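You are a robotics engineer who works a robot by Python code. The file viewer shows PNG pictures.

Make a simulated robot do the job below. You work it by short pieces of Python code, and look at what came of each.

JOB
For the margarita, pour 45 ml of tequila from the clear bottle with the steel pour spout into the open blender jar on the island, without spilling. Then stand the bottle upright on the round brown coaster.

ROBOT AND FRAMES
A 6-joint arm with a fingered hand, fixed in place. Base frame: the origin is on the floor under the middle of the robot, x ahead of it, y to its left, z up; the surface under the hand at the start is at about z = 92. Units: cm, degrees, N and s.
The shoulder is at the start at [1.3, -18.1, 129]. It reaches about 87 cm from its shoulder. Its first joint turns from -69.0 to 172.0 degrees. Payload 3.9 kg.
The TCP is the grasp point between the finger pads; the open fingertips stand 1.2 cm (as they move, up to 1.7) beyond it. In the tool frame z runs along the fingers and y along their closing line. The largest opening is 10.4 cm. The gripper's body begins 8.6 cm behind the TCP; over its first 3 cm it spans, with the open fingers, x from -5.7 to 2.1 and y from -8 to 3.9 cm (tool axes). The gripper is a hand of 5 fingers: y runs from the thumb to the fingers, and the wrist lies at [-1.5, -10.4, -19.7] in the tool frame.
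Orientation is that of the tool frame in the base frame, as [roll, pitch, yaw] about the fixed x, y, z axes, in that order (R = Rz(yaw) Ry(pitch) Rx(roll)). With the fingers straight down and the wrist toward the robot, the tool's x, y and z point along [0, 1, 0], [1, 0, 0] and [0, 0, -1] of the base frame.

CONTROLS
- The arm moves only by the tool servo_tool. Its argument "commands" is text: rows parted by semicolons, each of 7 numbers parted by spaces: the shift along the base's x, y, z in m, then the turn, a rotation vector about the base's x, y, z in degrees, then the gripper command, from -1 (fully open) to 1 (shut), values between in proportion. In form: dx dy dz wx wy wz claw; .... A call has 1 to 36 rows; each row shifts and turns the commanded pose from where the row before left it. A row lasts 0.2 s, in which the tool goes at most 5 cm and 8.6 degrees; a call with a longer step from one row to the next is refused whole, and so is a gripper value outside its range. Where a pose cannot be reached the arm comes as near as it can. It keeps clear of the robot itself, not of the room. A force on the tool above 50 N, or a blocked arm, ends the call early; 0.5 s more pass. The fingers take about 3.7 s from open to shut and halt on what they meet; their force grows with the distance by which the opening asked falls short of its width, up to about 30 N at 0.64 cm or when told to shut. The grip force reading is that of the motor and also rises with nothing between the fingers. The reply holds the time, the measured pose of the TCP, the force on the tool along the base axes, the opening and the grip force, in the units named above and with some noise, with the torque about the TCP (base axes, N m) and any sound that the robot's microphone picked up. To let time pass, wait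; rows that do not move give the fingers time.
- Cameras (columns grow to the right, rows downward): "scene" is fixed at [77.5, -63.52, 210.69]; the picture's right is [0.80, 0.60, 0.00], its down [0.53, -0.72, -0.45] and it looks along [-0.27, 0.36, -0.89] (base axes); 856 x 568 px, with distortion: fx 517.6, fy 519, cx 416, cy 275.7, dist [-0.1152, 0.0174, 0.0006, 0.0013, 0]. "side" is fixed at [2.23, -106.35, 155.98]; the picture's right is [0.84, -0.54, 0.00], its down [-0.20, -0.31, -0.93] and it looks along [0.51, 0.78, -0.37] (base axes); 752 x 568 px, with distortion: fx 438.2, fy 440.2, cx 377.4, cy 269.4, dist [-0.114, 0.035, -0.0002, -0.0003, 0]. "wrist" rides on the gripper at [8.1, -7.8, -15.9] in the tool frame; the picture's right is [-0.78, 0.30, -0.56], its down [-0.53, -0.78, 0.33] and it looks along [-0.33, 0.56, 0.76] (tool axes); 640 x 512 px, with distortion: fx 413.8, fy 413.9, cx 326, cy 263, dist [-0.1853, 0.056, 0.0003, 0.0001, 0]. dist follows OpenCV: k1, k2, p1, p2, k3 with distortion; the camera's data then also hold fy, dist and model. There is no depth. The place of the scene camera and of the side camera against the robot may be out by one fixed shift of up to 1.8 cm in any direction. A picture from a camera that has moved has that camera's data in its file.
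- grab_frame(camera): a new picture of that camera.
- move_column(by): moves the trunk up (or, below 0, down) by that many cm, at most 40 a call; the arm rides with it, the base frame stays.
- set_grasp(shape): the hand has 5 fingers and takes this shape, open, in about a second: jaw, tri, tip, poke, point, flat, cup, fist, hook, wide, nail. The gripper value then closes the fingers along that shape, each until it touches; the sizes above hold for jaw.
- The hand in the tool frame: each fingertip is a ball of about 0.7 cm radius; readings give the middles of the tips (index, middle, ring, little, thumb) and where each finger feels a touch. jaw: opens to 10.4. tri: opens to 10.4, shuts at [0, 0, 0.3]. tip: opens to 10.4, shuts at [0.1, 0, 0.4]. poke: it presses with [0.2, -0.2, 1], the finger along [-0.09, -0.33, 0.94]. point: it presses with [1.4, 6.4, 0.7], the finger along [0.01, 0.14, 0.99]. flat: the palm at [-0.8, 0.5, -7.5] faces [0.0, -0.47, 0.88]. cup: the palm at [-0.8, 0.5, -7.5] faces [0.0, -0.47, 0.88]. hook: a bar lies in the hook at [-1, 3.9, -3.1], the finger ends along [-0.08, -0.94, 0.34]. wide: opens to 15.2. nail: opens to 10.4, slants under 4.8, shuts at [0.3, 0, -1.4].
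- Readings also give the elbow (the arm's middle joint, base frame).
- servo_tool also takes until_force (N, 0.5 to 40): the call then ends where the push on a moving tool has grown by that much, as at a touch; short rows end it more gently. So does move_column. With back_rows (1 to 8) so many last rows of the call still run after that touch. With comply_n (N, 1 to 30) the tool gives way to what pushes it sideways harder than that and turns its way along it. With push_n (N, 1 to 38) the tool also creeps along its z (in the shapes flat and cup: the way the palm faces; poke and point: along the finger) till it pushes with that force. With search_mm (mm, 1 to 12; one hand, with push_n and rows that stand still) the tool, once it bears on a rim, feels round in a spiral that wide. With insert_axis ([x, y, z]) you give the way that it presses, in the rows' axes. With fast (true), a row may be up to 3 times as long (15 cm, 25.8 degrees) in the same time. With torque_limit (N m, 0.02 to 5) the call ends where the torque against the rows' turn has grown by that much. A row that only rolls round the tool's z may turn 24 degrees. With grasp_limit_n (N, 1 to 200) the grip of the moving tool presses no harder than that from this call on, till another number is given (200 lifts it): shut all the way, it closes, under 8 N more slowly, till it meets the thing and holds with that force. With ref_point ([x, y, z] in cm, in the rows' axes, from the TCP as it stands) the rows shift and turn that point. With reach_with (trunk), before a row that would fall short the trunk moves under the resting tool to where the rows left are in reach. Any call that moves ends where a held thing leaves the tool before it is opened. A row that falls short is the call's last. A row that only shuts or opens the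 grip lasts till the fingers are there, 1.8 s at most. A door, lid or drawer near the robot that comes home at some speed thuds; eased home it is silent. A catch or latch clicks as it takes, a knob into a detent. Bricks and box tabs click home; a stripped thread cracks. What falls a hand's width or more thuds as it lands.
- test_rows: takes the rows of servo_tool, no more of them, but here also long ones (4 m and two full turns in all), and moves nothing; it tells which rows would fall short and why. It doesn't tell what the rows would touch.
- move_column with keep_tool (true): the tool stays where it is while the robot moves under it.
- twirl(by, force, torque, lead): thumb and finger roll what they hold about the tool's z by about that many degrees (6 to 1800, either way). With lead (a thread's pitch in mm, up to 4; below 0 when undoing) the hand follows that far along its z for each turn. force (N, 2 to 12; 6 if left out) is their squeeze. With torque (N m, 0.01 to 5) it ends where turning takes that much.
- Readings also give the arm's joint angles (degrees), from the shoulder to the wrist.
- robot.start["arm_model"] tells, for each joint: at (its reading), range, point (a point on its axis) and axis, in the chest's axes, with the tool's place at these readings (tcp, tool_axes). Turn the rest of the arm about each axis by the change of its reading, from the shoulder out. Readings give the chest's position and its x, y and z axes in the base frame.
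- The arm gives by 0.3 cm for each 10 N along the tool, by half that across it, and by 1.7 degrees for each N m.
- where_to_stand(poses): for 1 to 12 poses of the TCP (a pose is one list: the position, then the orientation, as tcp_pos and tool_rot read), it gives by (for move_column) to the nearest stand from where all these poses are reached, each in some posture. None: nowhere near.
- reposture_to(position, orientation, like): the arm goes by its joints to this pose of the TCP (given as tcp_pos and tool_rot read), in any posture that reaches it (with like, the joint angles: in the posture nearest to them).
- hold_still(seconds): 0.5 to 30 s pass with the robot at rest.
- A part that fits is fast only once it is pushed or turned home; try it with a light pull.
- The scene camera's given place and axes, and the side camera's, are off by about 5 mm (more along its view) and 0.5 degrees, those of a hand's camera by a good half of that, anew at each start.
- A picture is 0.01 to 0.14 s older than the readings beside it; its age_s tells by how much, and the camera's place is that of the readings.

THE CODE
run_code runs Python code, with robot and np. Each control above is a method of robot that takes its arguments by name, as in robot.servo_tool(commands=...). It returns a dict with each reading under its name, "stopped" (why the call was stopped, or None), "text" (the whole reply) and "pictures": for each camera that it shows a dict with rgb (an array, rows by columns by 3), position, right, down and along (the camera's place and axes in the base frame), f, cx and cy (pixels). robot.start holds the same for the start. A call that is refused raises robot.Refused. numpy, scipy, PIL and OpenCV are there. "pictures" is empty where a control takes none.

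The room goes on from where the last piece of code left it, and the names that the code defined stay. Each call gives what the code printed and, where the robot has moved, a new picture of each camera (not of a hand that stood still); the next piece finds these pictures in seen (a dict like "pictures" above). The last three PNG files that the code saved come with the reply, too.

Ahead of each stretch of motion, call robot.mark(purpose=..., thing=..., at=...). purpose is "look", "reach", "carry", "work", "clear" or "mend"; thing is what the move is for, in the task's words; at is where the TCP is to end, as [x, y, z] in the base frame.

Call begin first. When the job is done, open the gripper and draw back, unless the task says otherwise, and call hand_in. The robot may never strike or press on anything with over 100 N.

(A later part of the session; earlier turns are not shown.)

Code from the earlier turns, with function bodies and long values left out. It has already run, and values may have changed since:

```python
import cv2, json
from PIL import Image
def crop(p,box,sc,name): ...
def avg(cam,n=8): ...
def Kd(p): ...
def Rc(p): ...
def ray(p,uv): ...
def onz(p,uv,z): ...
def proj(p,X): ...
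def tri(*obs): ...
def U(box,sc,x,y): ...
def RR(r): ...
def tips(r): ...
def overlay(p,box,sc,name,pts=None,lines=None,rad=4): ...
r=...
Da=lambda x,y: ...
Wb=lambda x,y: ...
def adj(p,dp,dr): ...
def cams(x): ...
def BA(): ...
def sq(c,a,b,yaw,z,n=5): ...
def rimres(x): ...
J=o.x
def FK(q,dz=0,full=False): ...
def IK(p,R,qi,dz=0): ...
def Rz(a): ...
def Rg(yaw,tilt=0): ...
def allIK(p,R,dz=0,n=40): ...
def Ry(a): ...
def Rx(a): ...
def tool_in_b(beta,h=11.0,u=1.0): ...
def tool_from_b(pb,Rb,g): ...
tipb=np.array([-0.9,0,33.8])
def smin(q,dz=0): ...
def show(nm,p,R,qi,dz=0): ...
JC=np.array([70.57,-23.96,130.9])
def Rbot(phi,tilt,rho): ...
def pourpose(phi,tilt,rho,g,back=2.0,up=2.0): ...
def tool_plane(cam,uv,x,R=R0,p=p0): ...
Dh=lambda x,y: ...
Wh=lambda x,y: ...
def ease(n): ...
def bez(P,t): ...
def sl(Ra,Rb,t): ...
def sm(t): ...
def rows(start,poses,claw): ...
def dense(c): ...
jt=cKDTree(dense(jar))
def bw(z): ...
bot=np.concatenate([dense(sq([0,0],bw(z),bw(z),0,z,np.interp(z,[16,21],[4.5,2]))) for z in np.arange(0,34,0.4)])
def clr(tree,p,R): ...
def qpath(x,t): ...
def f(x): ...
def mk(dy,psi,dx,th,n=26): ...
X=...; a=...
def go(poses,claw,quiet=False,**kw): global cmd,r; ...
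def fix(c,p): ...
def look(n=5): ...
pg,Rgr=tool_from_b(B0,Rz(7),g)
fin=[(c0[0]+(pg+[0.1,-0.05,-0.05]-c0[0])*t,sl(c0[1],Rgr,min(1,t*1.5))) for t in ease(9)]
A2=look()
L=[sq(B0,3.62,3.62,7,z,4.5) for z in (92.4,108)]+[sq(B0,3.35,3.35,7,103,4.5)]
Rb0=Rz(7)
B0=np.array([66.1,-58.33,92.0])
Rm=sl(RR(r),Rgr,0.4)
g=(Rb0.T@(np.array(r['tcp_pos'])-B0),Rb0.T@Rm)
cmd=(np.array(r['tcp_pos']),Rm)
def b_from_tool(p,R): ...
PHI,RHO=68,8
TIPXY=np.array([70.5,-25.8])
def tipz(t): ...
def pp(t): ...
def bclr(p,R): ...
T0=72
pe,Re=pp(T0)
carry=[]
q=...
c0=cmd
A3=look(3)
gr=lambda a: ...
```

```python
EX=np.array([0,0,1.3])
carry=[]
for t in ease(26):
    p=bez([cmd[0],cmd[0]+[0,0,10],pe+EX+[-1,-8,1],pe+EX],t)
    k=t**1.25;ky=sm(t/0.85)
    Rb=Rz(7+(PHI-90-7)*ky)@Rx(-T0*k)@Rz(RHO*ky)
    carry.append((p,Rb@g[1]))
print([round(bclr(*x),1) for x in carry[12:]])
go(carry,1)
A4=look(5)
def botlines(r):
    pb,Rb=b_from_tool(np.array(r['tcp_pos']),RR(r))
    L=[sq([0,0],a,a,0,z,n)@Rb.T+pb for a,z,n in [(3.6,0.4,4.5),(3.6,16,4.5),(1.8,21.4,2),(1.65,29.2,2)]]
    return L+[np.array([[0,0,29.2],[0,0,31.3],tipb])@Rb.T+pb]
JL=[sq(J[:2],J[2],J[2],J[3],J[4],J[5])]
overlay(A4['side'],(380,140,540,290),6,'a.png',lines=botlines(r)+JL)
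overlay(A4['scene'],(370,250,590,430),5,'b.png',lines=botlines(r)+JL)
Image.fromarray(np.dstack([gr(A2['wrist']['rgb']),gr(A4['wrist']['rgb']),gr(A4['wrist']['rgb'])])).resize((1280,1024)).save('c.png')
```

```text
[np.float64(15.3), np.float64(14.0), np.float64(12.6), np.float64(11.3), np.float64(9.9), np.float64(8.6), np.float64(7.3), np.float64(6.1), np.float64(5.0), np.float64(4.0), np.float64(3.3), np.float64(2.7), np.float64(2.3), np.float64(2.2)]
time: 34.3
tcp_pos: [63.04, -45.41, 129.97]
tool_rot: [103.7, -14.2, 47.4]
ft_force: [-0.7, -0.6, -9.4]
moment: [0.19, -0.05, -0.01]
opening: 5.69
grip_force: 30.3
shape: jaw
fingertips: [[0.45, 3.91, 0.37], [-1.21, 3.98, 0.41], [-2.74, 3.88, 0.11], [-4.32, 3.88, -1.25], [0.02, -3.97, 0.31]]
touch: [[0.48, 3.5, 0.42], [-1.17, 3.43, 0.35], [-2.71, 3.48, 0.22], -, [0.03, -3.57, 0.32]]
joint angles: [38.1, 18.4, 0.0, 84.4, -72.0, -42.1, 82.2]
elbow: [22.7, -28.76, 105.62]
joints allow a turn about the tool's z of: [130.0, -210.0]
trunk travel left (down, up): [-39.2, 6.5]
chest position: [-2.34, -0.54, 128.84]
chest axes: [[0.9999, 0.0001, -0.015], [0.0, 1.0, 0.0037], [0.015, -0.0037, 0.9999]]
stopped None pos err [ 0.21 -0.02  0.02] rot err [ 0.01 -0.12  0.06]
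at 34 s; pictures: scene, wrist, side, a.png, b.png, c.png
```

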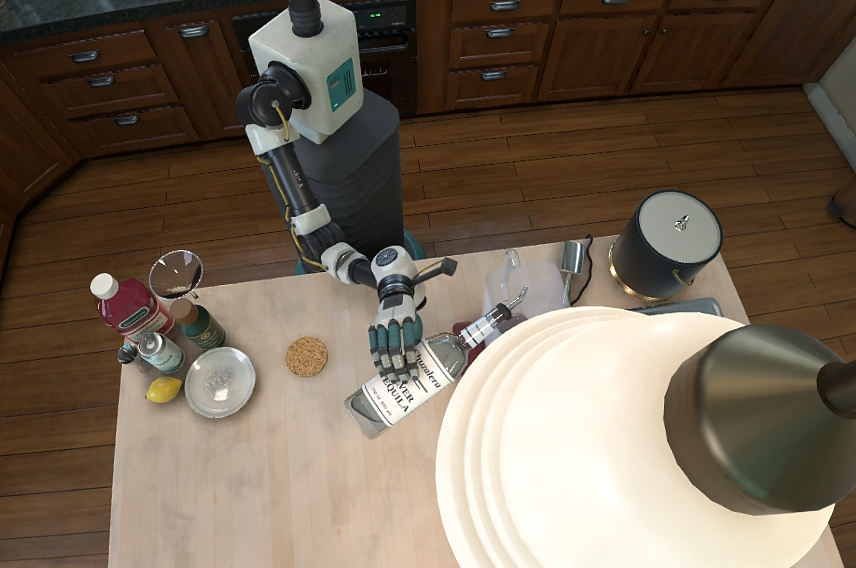

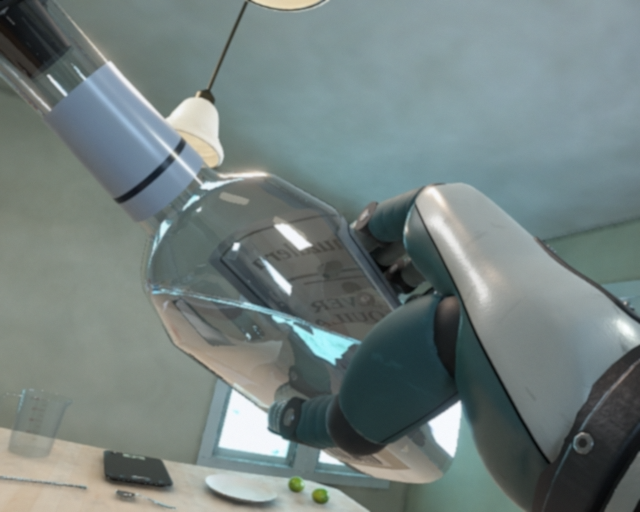

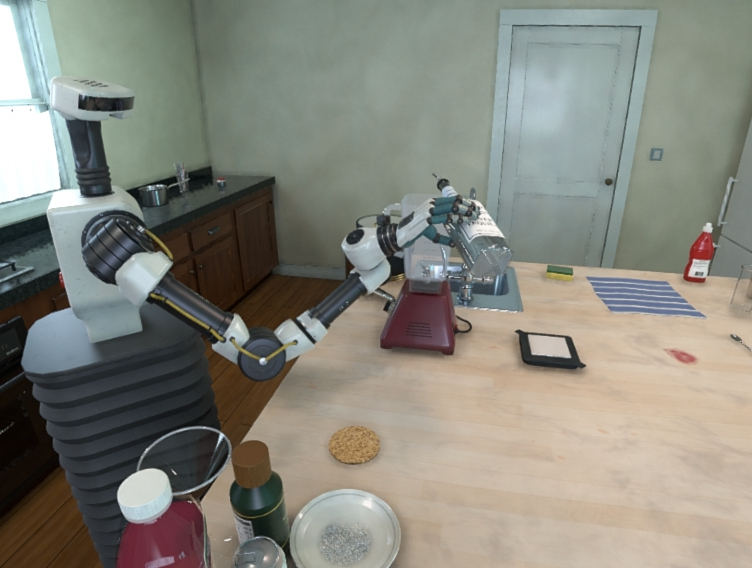

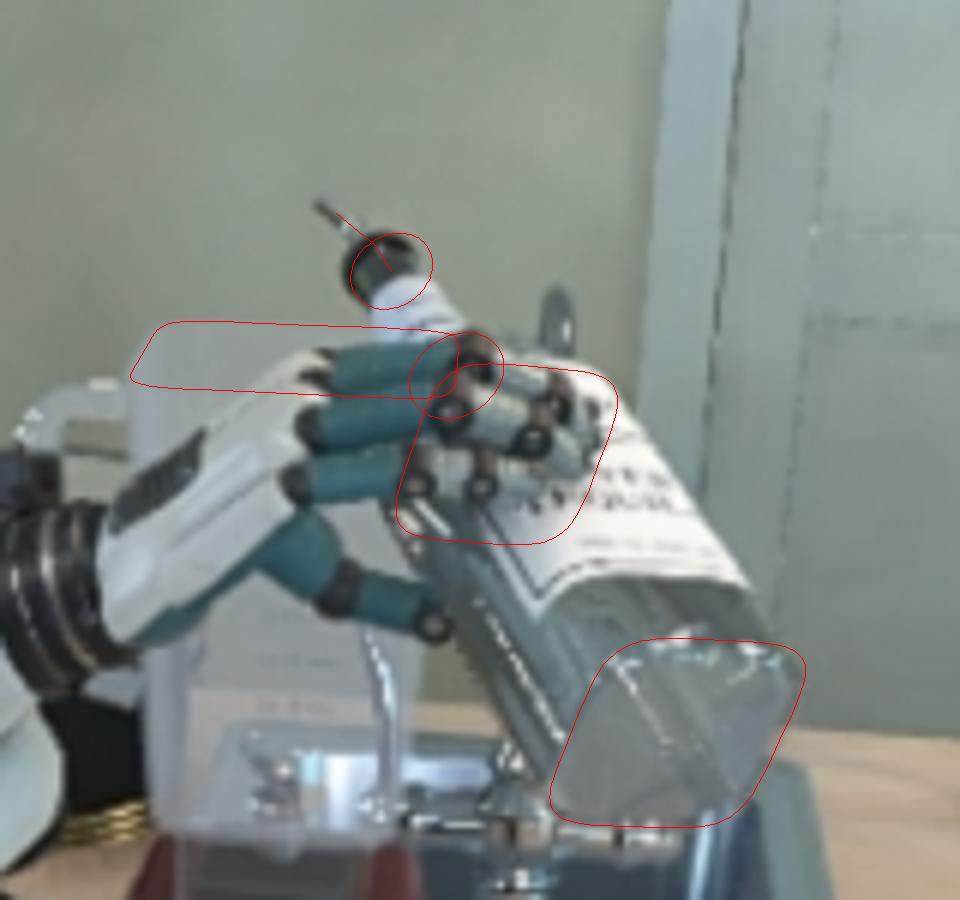

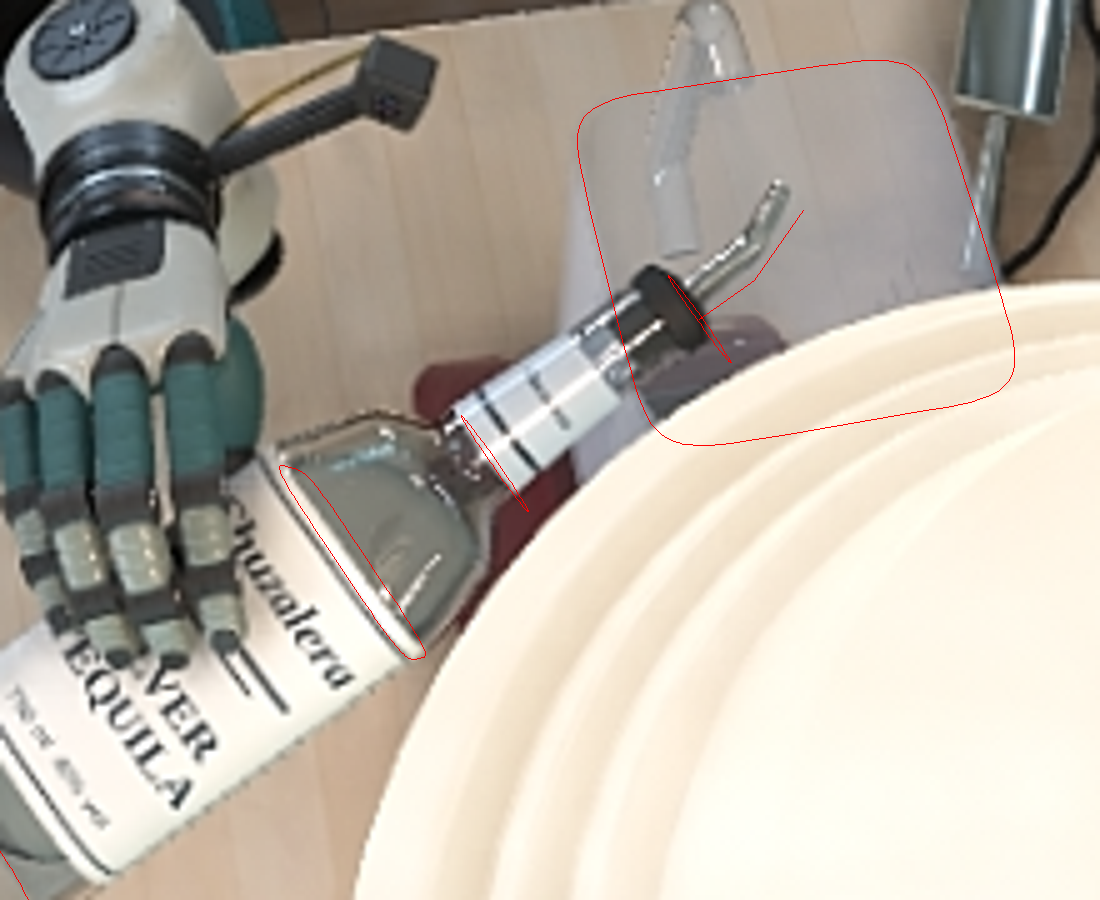

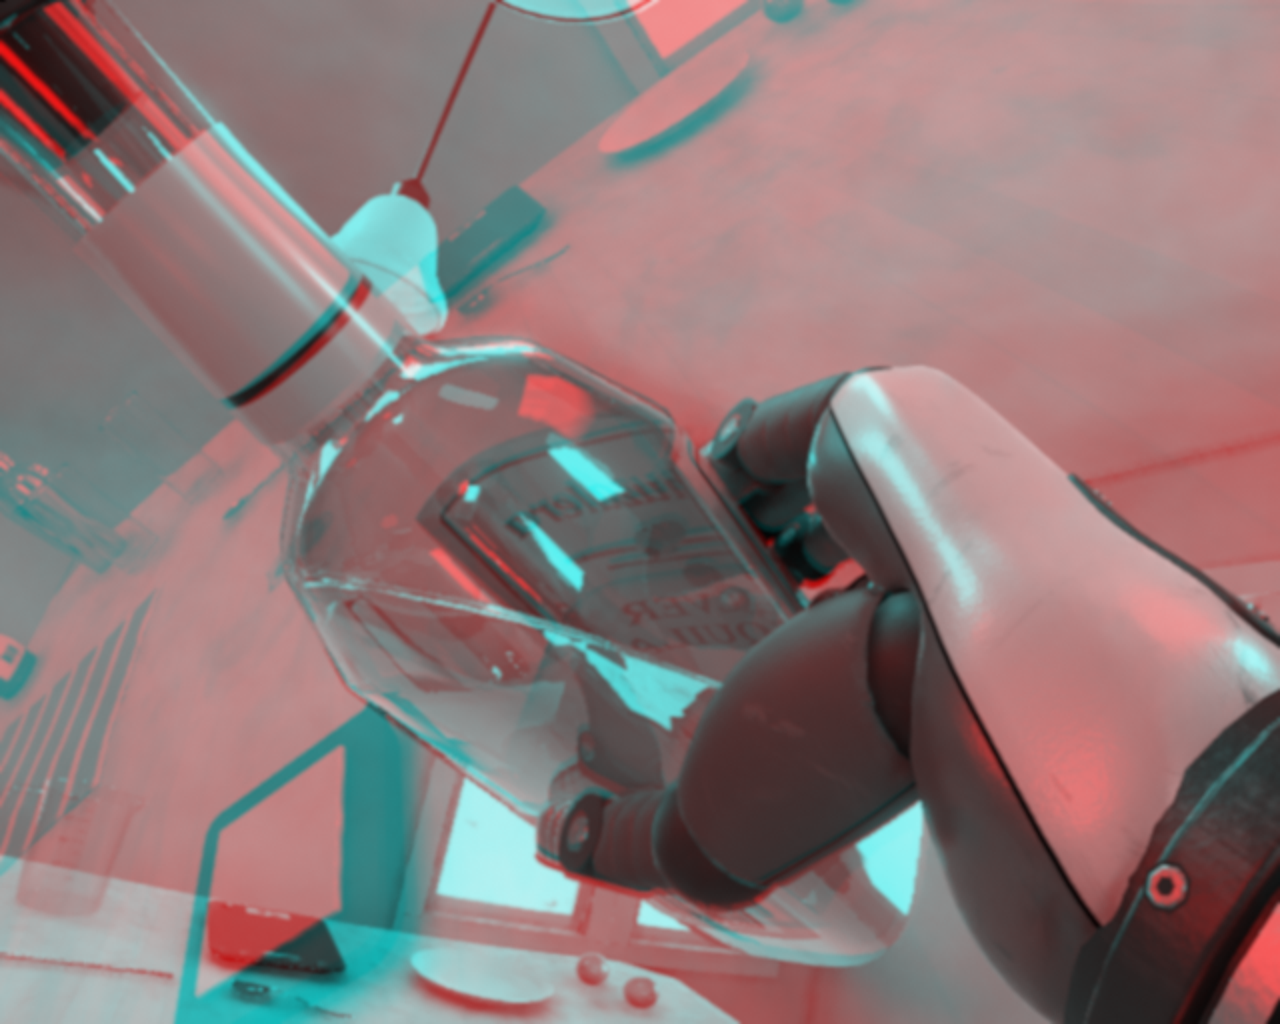

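```python
tipW,e=tri((A4['side'],U((380,140),6,318,203)),(A4['scene'],U((370,250),5,780,184)));print('tip',tipW,e)
print('cap',tri((A4['side'],U((380,140),6,381,268)),(A4['scene'],U((370,250),5,671,307))))
pb,Rb=b_from_tool(*cmd);print('model tip',pb+Rb@tipb,'cap',pb+Rb@[0,0,28.6],'tip in b',Rb.T@(tipW-pb))
WL=[]
def weigh(n,t,tag):
    global r
    o=[]
    for i in range(n):
        r=robot.hold_still(seconds=t);o.append(r['mean force']);WL.append((tag,r['time'],t,r['mean force']))
    o=np.array(o);print(tag,'t',r['time'],o[:,2],'mean',np.round(o.mean(0),3).tolist(),'sd',np.round(o.std(0,ddof=1),3).tolist() if n>1 else '');return o
w72=weigh(8,5,'72')
print(r['text'])
A5=look(3)
Image.fromarray(np.dstack([gr(A4['wrist']['rgb']),gr(A5['wrist']['rgb']),gr(A5['wrist']['rgb'])])).resize((1280,1024)).save('c.png')
```

```text
tip [ 69.71 -25.78 137.54] [0.05, 0.05]
cap (array([ 69.01, -30.5 , 135.77]), [0.03, 0.03])
model tip [ 70.5 -25.8 137. ] cap [ 69.49 -30.68 135.27] tip in b [-1.72 -0.49 33.7 ]
72 t 74.3 [-9.09 -8.94 -8.98 -9.17 -9.03 -8.99 -9.   -9.1 ] mean [0.015, 0.023, -9.038] sd [0.072, 0.083, 0.076]
time: 74.3
tcp_pos: [63.01, -45.43, 129.97]
tool_rot: [103.7, -14.2, 47.4]
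ft_force: [-0.4, -0.5, -8.2]
mean force: [0.02, -0.09, -9.1]
moment: [0.24, -0.04, 0.02]
opening: 5.62
grip_force: 30.1
shape: jaw
fingertips: [[0.6, 3.92, 0.48], [-1.07, 4.06, 0.45], [-2.77, 3.85, 0.09], [-4.32, 3.88, -1.25], [-0.1, -4.07, 0.28]]
touch: [[0.62, 3.46, 0.37], [-1.1, 3.5, 0.44], [-2.73, 3.47, 0.2], -, [-0.17, -3.57, 0.34]]
joint angles: [38.1, 18.5, 0.0, 84.4, -72.0, -42.0, 82.1]
elbow: [22.7, -28.22, 105.77]
trunk travel left (down, up): [-39.2, 6.5]
chest position: [-2.35, -0.54, 128.84]
chest axes: [[0.9999, 0.0001, -0.015], [0.0, 1.0, 0.0038], [0.015, -0.0038, 0.9999]]
at 74 s; pictures: scene, wrist, side, c.png
```

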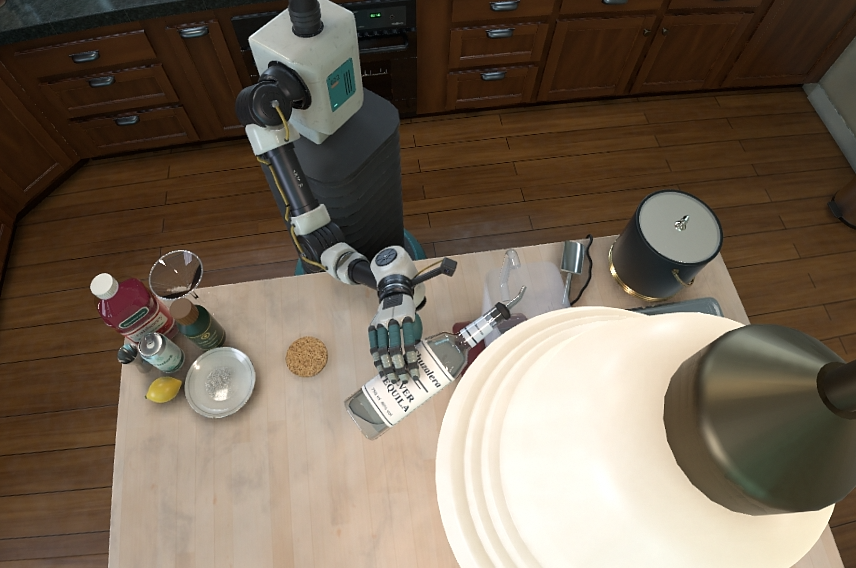

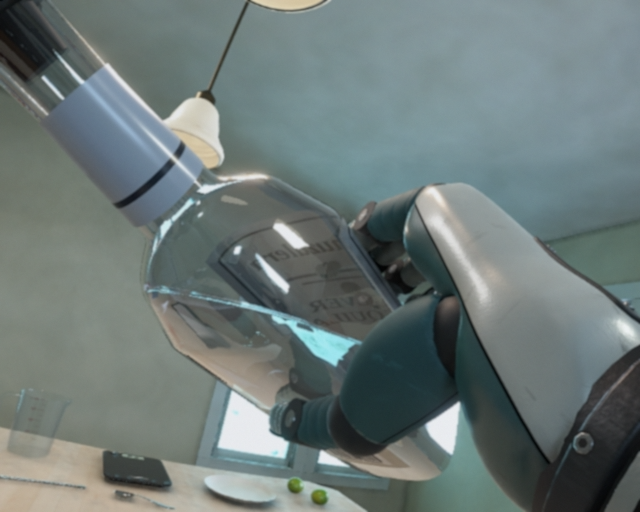

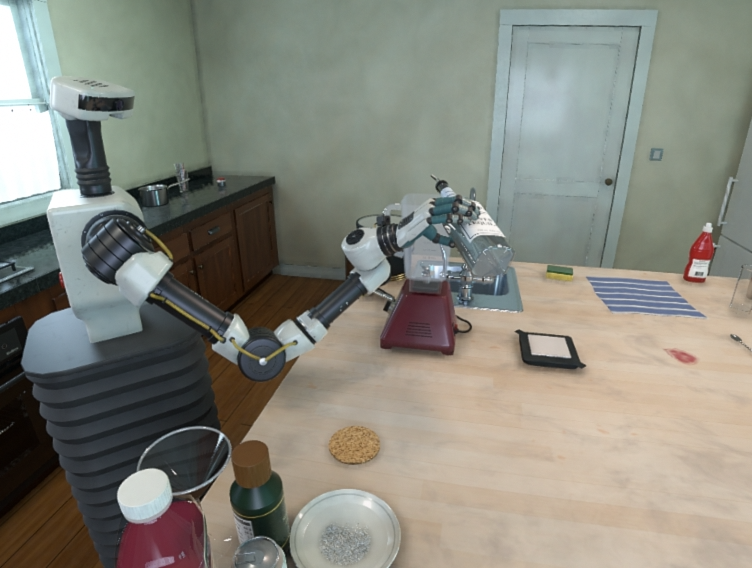

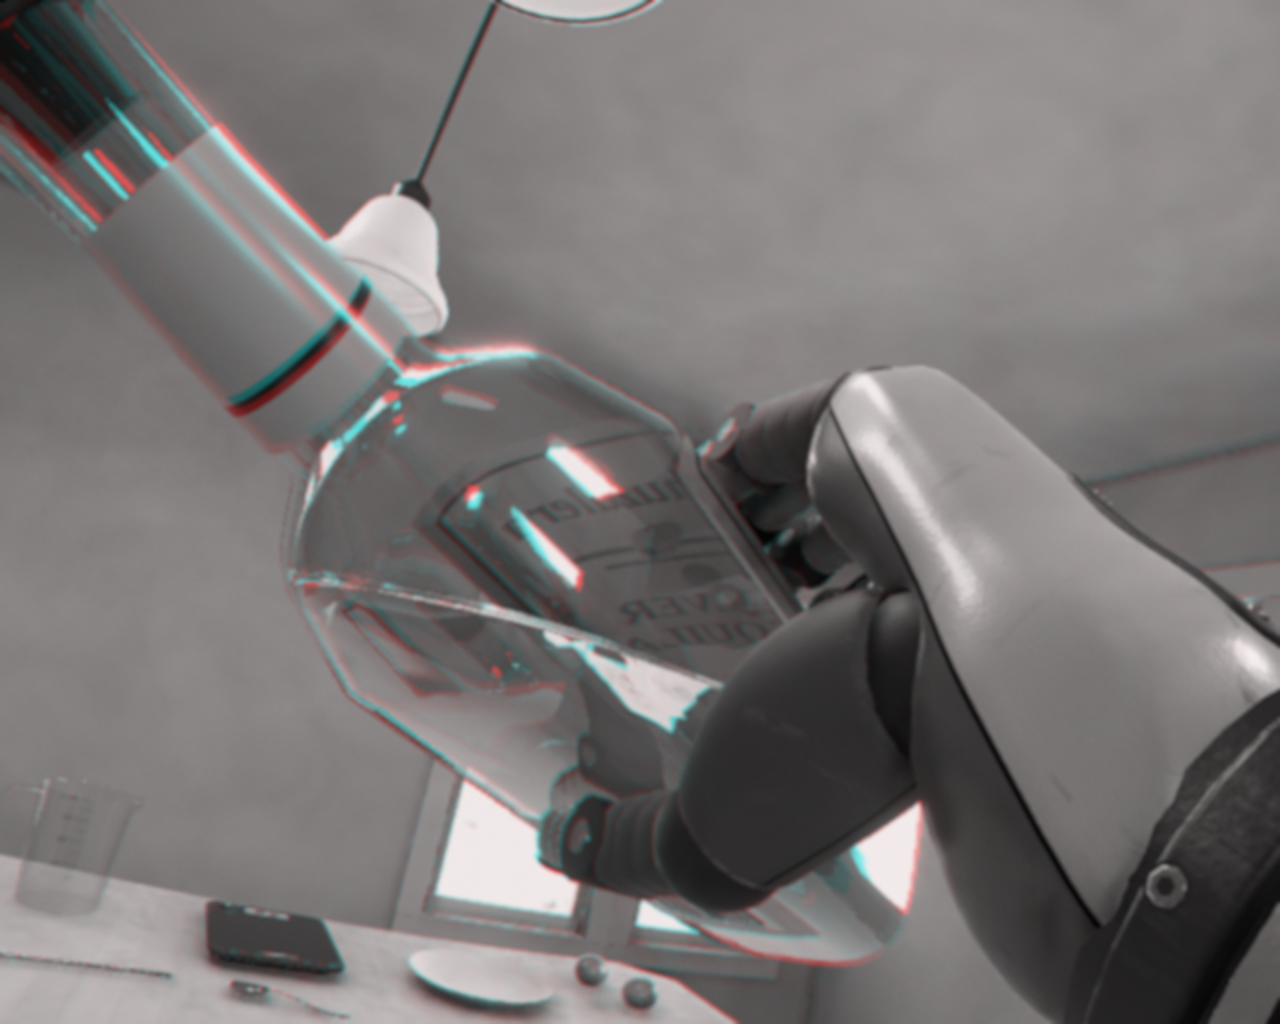

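```python
tipb0=tipb.copy();tipb=np.array([-1.95,-0.4,33.7]);TIPXY=np.array([70.5,-25.6])
def tipz(t): return JC[2]+0.3+np.interp(t,[70,80,90,100,110,120],[5.0,4.0,3.0,2.0,1.0,0.0])
robot.mark(purpose='work',thing='pour 45 ml of tequila into the open blender jar',at=[round(float(v),1) for v in pp(98)[0]])
r72=r
d0=cmd[0]-pp(72)[0]
go([(pp(72+12*t)[0]+d0*(1-t),pp(72+12*t)[1]) for t in ease(8)],1)
TILT=84
w84=weigh(3,10,'84')
A6=look(4);r84=r
crop(A6['wrist'],(0,0,480,480),2.2,'a.png')
crop(A6['side'],(380,140,540,300),6,'b.png')
crop(A6['scene'],(440,250,590,380),7,'c.png')
```

```text
time: 76.4
tcp_pos: [63.59, -46.3, 131.93]
tool_rot: [99.7, -2.9, 48.1]
ft_force: [-0.3, -0.8, -9.0]
moment: [0.18, 0.0, -0.01]
opening: 5.62
grip_force: 29.9
shape: jaw
fingertips: [[0.6, 3.92, 0.48], [-1.07, 4.06, 0.45], [-2.77, 3.85, 0.09], [-4.32, 3.88, -1.25], [-0.1, -4.07, 0.28]]
touch: [[0.63, 3.47, 0.38], [-1.08, 3.55, 0.42], [-2.72, 3.52, 0.29], -, [-0.04, -3.64, 0.36]]
joint angles: [38.7, 22.4, 0.0, 82.4, -74.3, -34.8, 77.7]
elbow: [22.55, -30.69, 106.65]
joints allow a turn about the tool's z of: [130.0, -20.0]
trunk travel left (down, up): [-39.2, 6.5]
chest position: [-2.35, -0.56, 128.84]
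chest axes: [[0.9999, 0.0001, -0.015], [0.0, 1.0, 0.0039], [0.015, -0.0039, 0.9999]]
stopped None pos err [0.17 0.05 0.18] rot err [0.12 0.07 0.16]
84 t 106.4 [-9.11 -9.   -8.92] mean [-0.023, -0.013, -9.01] sd [0.09, 0.084, 0.095]
at 106 s; pictures: scene, wrist, side, a.png, b.png, c.png
```

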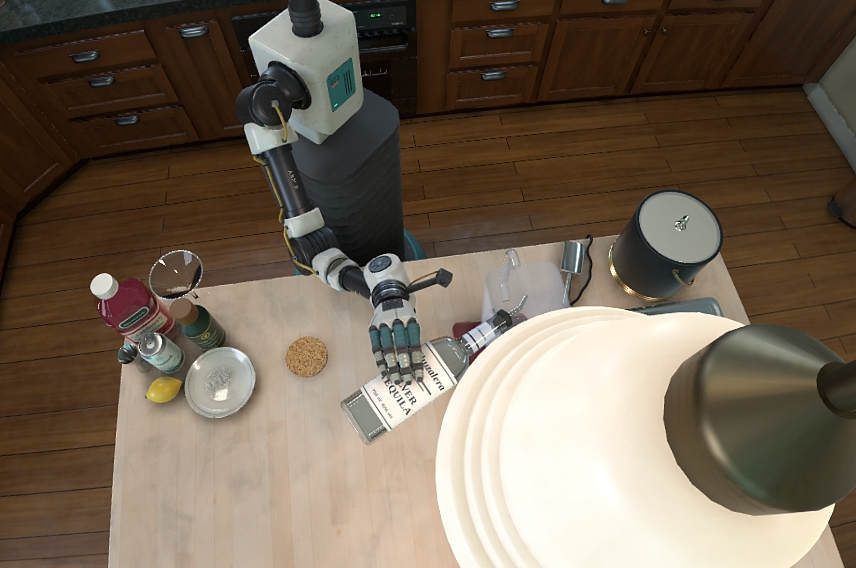

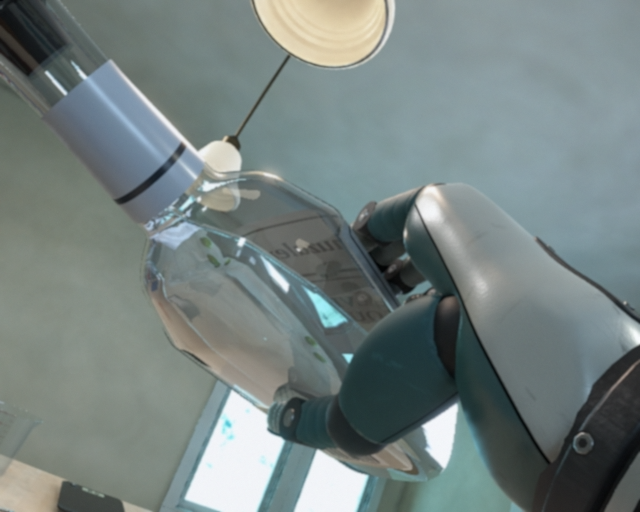

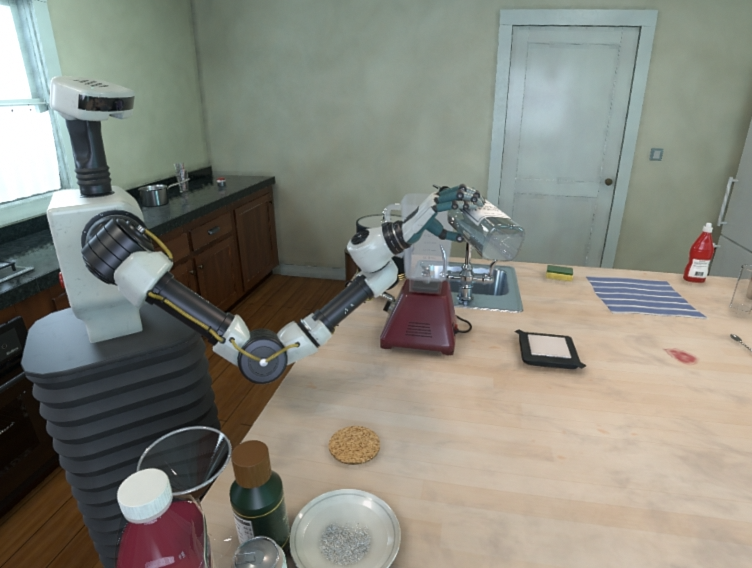

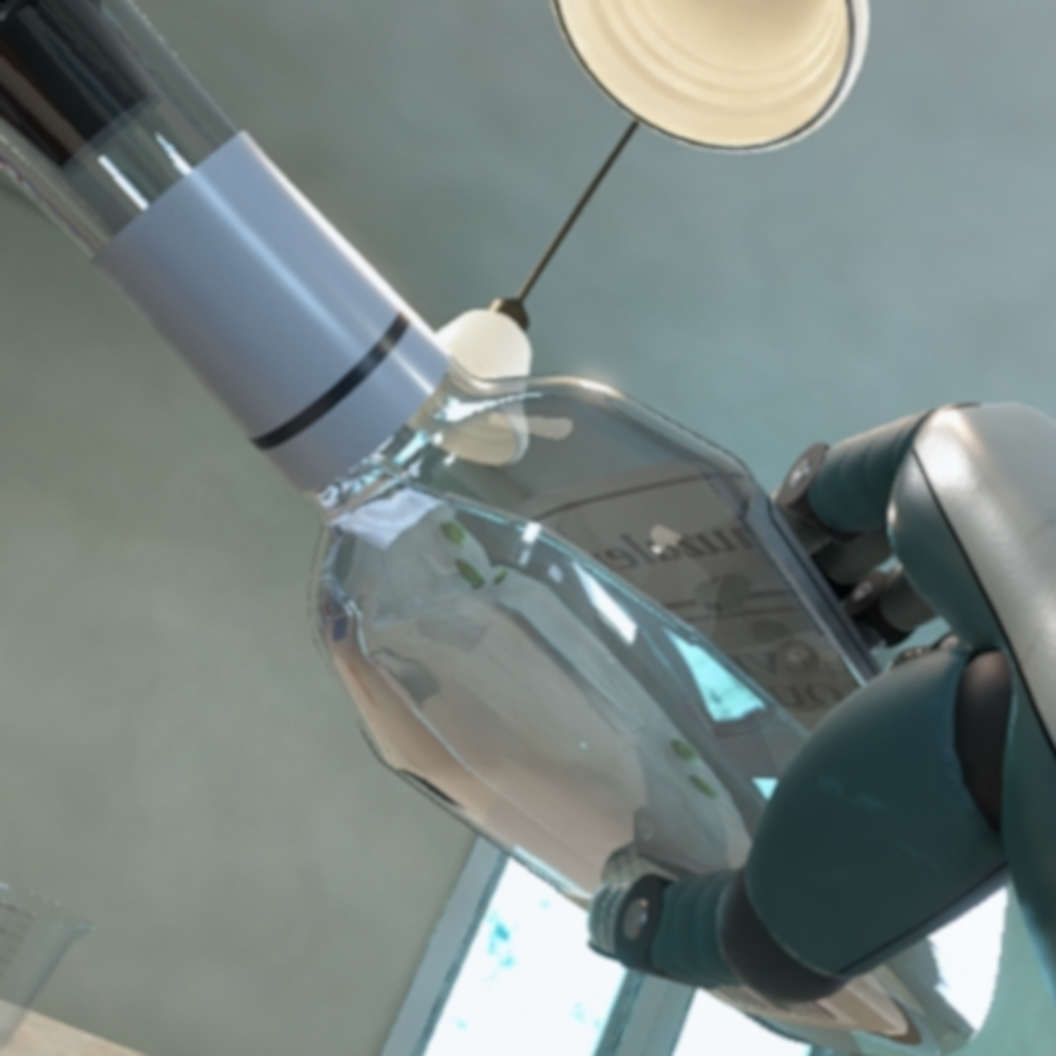

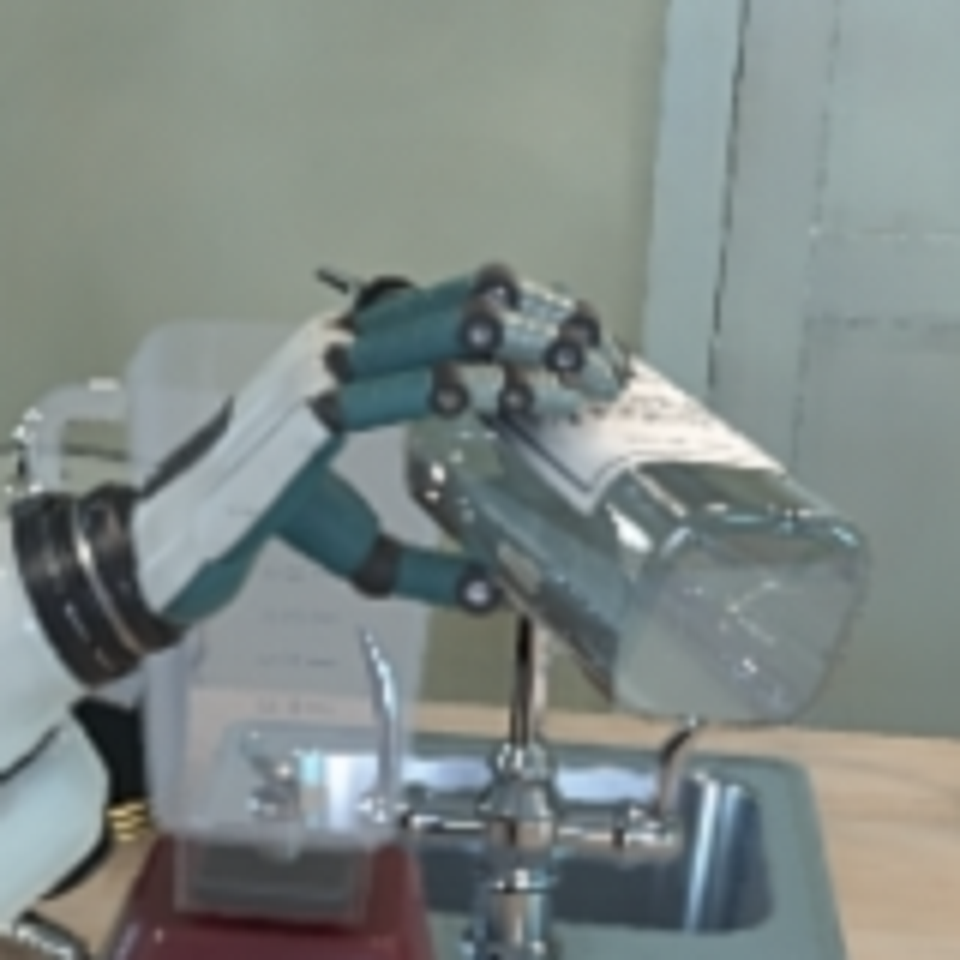

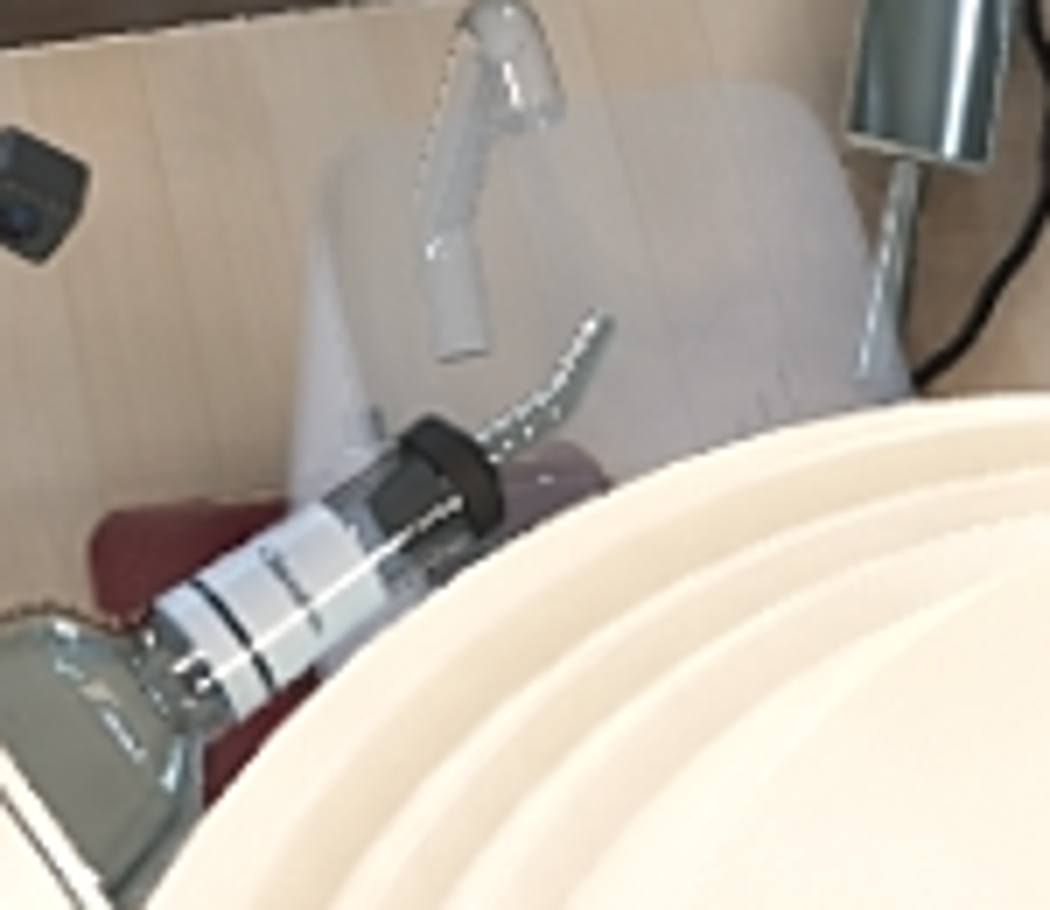

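```python
print('tip',tri((A6['side'],U((380,140),6,321,274)),(A6['scene'],U((440,250),7,602,316))))
w84b=weigh(16,2,'84')
w84c=weigh(2,20,'84')
A7=look(4);r84b=r
from scipy.ndimage import map_coordinates,gaussian_filter1d
HS=np.arange(-1.6,2.2,0.01);ZS=np.arange(10.5,17.01,0.05)
def facemap(cam,r):
    pb,Rb=b_from_tool(np.array(r['tcp_pos']),RR(r))
    Z,H=np.meshgrid(ZS,HS);X=np.full_like(Z,-3.4)
    Y=(H-Rb[2,0]*X-Rb[2,2]*(Z-10.3))/Rb[2,1]
    Pw=np.stack([X,Y,Z],-1).reshape(-1,3)@Rb.T+pb
    return proj(cam,Pw).reshape(*Z.shape,2).astype(np.float32)
def rect(rgb,m): return cv2.remap(rgb,m[...,0],m[...,1],cv2.INTER_CUBIC)
ims=[]
for A,rr in [(A4,r72),(A5,r72),(A6,r84),(A7,r84b)]:
    im=rect(A['wrist']['rgb'],facemap(A['wrist'],rr));ims.append(cv2.resize(im[::-1],(320,760)))
Image.fromarray(np.hstack(ims)).save('a.png')
Image.fromarray(np.dstack([gr(A6['wrist']['rgb']),gr(A7['wrist']['rgb']),gr(A7['wrist']['rgb'])])).resize((1280,1024)).save('c.png')
```

```text
tip (array([ 70.21, -25.53, 134.62]), [0.05, 0.05])
84 t 138.4 [-8.99 -8.98 -8.95 -9.1  -8.99 -8.89 -8.99 -8.95 -9.07 -9.1  -8.98 -8.93 -8.93 -9.05 -9.16 -9.1 ] mean [-0.009, 0.024, -9.01] sd [0.122, 0.107, 0.077]
84 t 178.4 [-9.02 -8.92] mean [-0.01, -0.005, -8.97] sd [0.014, 0.049, 0.071]
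at 178 s; pictures: scene, wrist, side, a.png, c.png
```

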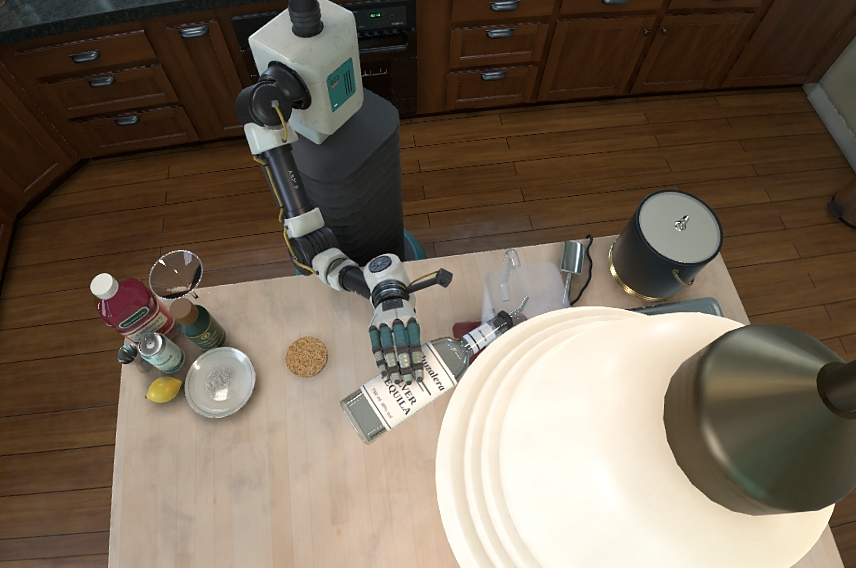

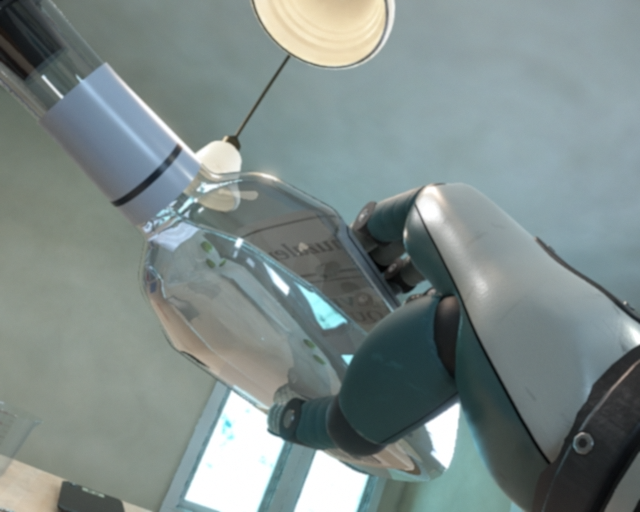

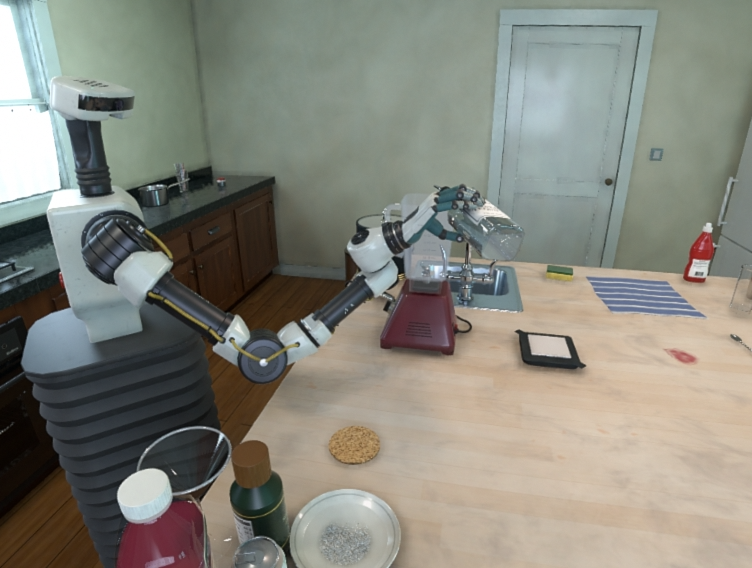

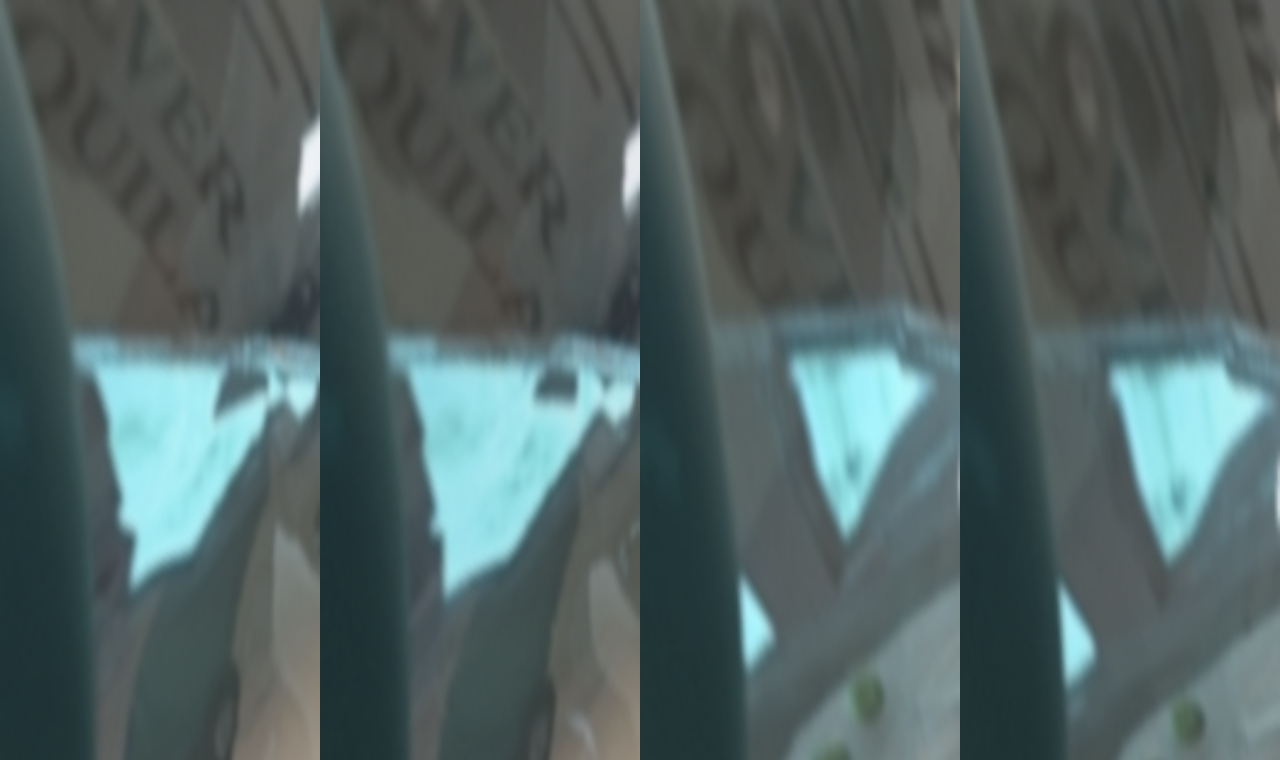

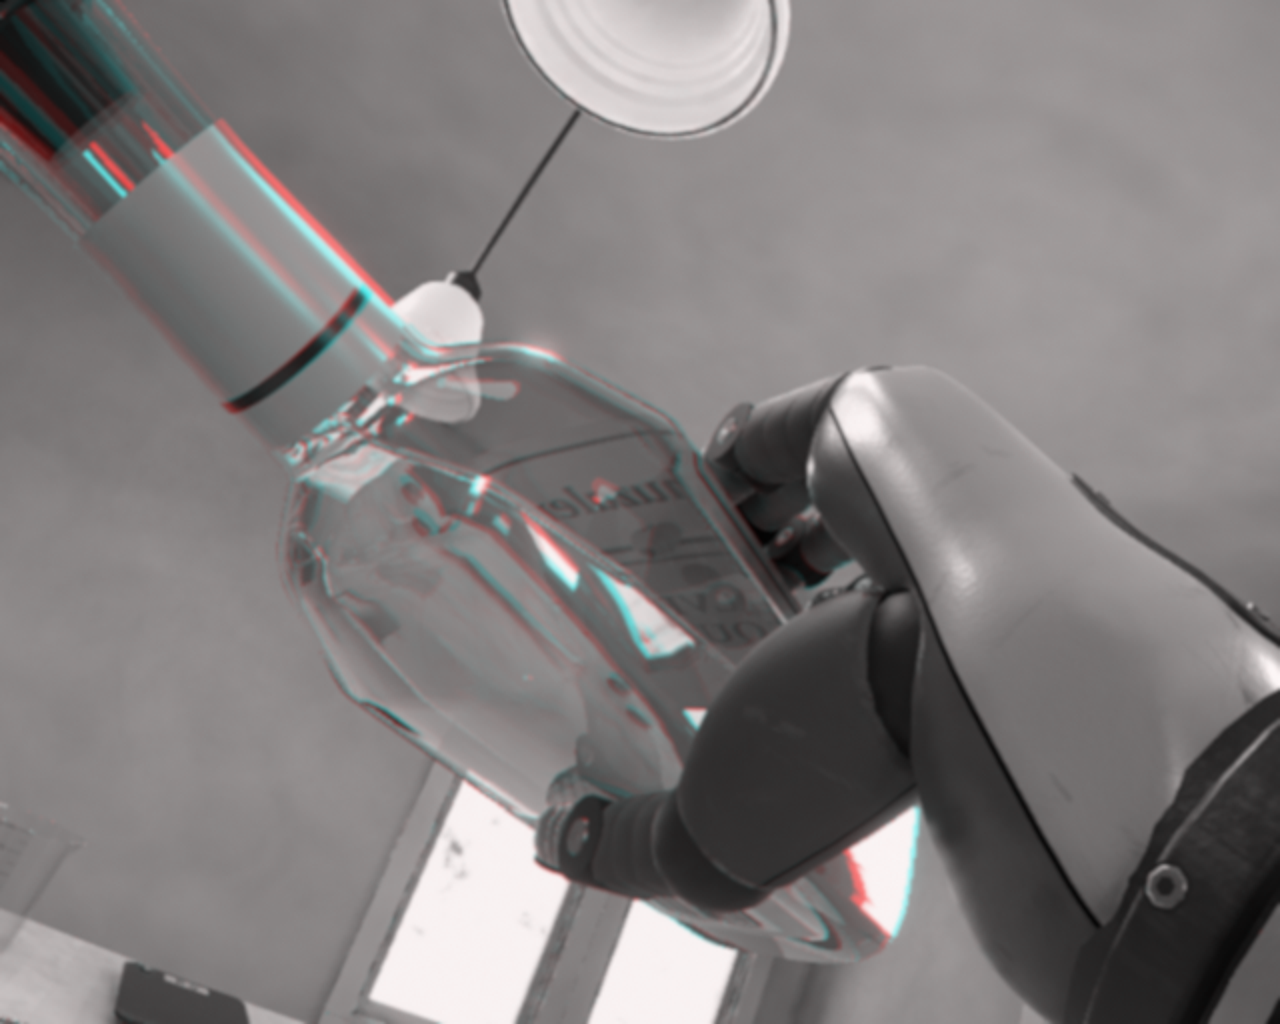

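```python
import time
print(r['fingertips'])
HS=np.arange(-0.6,1.4,0.01);ZS=np.arange(12.6,15.81,0.05)
def prof(rgb,m):
    im=rect(rgb,m).astype(float)
    y=np.log(np.clip(im[...,1]+im[...,2],20,270))
    gy=-gaussian_filter1d(gaussian_filter1d(y,2,axis=1),2.5,axis=0,order=1)
    return np.clip(gy,-0.03,0.03).mean(1)
def top(pr,lo=-0.1,hi=1.0):
    k=np.where((HS>lo)&(HS<hi))[0];th=max(0.007,0.4*pr[k].max())
    c=[i for i in k if pr[i]>th and pr[i]>=pr[i-1] and pr[i]>pr[i+1]]
    if not c: return np.nan
    i=c[-1];w=np.clip(pr[i-5:i+6]-0.6*pr[i],0,None);return float((w*HS[i-5:i+6]).sum()/w.sum())
for A,rr in [(A4,r72),(A5,r72),(A6,r84),(A7,r84b)]:
    pr=prof(A['wrist']['rgb'],facemap(A['wrist'],rr));print(round(top(pr),3),(pr[80:150:2]*1000).round().astype(int))
m=facemap(A7['wrist'],r84b)
for i in range(8):
    t0=time.time();go([cmd]*2,1,quiet=True);t1=time.time()
    h=top(prof(r['pictures']['wrist']['rgb'],m));print(r['time'],r.get('mean force'),list(r['pictures']),round(h,3),round(t1-t0,2),round(time.time()-t1,3))
# volume model
gx=np.arange(-3.4,3.41,0.1);gz=np.arange(1.05,27,0.1)
X,Y,Z=np.meshgrid(gx,gx,gz,indexing='ij');rng=np.random.default_rng(1)
V=np.stack([X,Y,Z],-1).reshape(-1,3)+rng.uniform(-.05,.05,(X.size,3))
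a=np.interp(V[:,2],[0,16,18.3,19.3,19.9,27],[3.3,3.3,2.85,2.2,1.45,1.15]);nn=np.interp(V[:,2],[16,19.9],[4.5,2])
V=V[(abs(V[:,0])/a)**nn+(abs(V[:,1])/a)**nn<1];print('cap',len(V)*1e-3,'V0',(V[:,2]<11).sum()*1e-3)
def level(tilt,vol):
    Rb=Rbot(PHI,tilt,RHO);h=np.sort((V-[0,0,10.3])@Rb[2])[int(vol*1000)];return h,h-(np.array([-0.9,0,23.5])@Rb[2])
for t in [71,83.5,88,92,95.5,98]:
    print(t,np.round([level(t,v) for v in (410,387.5,365)],3).tolist())
```

```text
[[0.6, 3.92, 0.48], [-1.1, 3.93, 0.42], [-2.7, 3.9, 0.04], [-4.32, 3.88, -1.25], [-0.04, -4.06, 0.28]]
0.511 [ 4  5  4  2 -1 -4 -6 -6 -3  0  5 10 15 23 28 30 30 29 25 13  5  2  1  0 -2 -4 -6 -6 -5 -4 -3 -2 -2 -2 -1]
0.516 [ 5  7  7  3 -2 -6 -7 -5 -3  2  9 16 21 24 27 30 30 29 24 15  7  3  2  1 -2 -5 -7 -7 -5 -3 -2 -2 -2 -2 -1]
0.661 [-1 -2 -2 -2 -2 -1 -1 -2 -2 -1  0  3  9 12 11  6  0 -1  2 10 18 24 26 27 27 23 14  6  0 -3 -4 -4 -2 -1  1]
0.601 [-2 -2 -1 -1 -1 -2 -2  0  4 10 15 15 10  2 -3 -2  5 14 23 27 28 27 23 18 12  6  2 -2 -4 -5 -4 -3 -2  0  1]
Traceback (most recent call last):
  File "code27", line 20, in <module>
    h=top(prof(r['pictures']['wrist']['rgb'],m));print(r['time'],r.get('mean force'),list(r['pictures']),round(h,3),round(t1-t0,2),round(time.time()-t1,3))
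               ~~~~~~~~~~~~~^^^^^^^^^
KeyError: 'wrist'
at 179 s; pictures: scene, wrist, side
```

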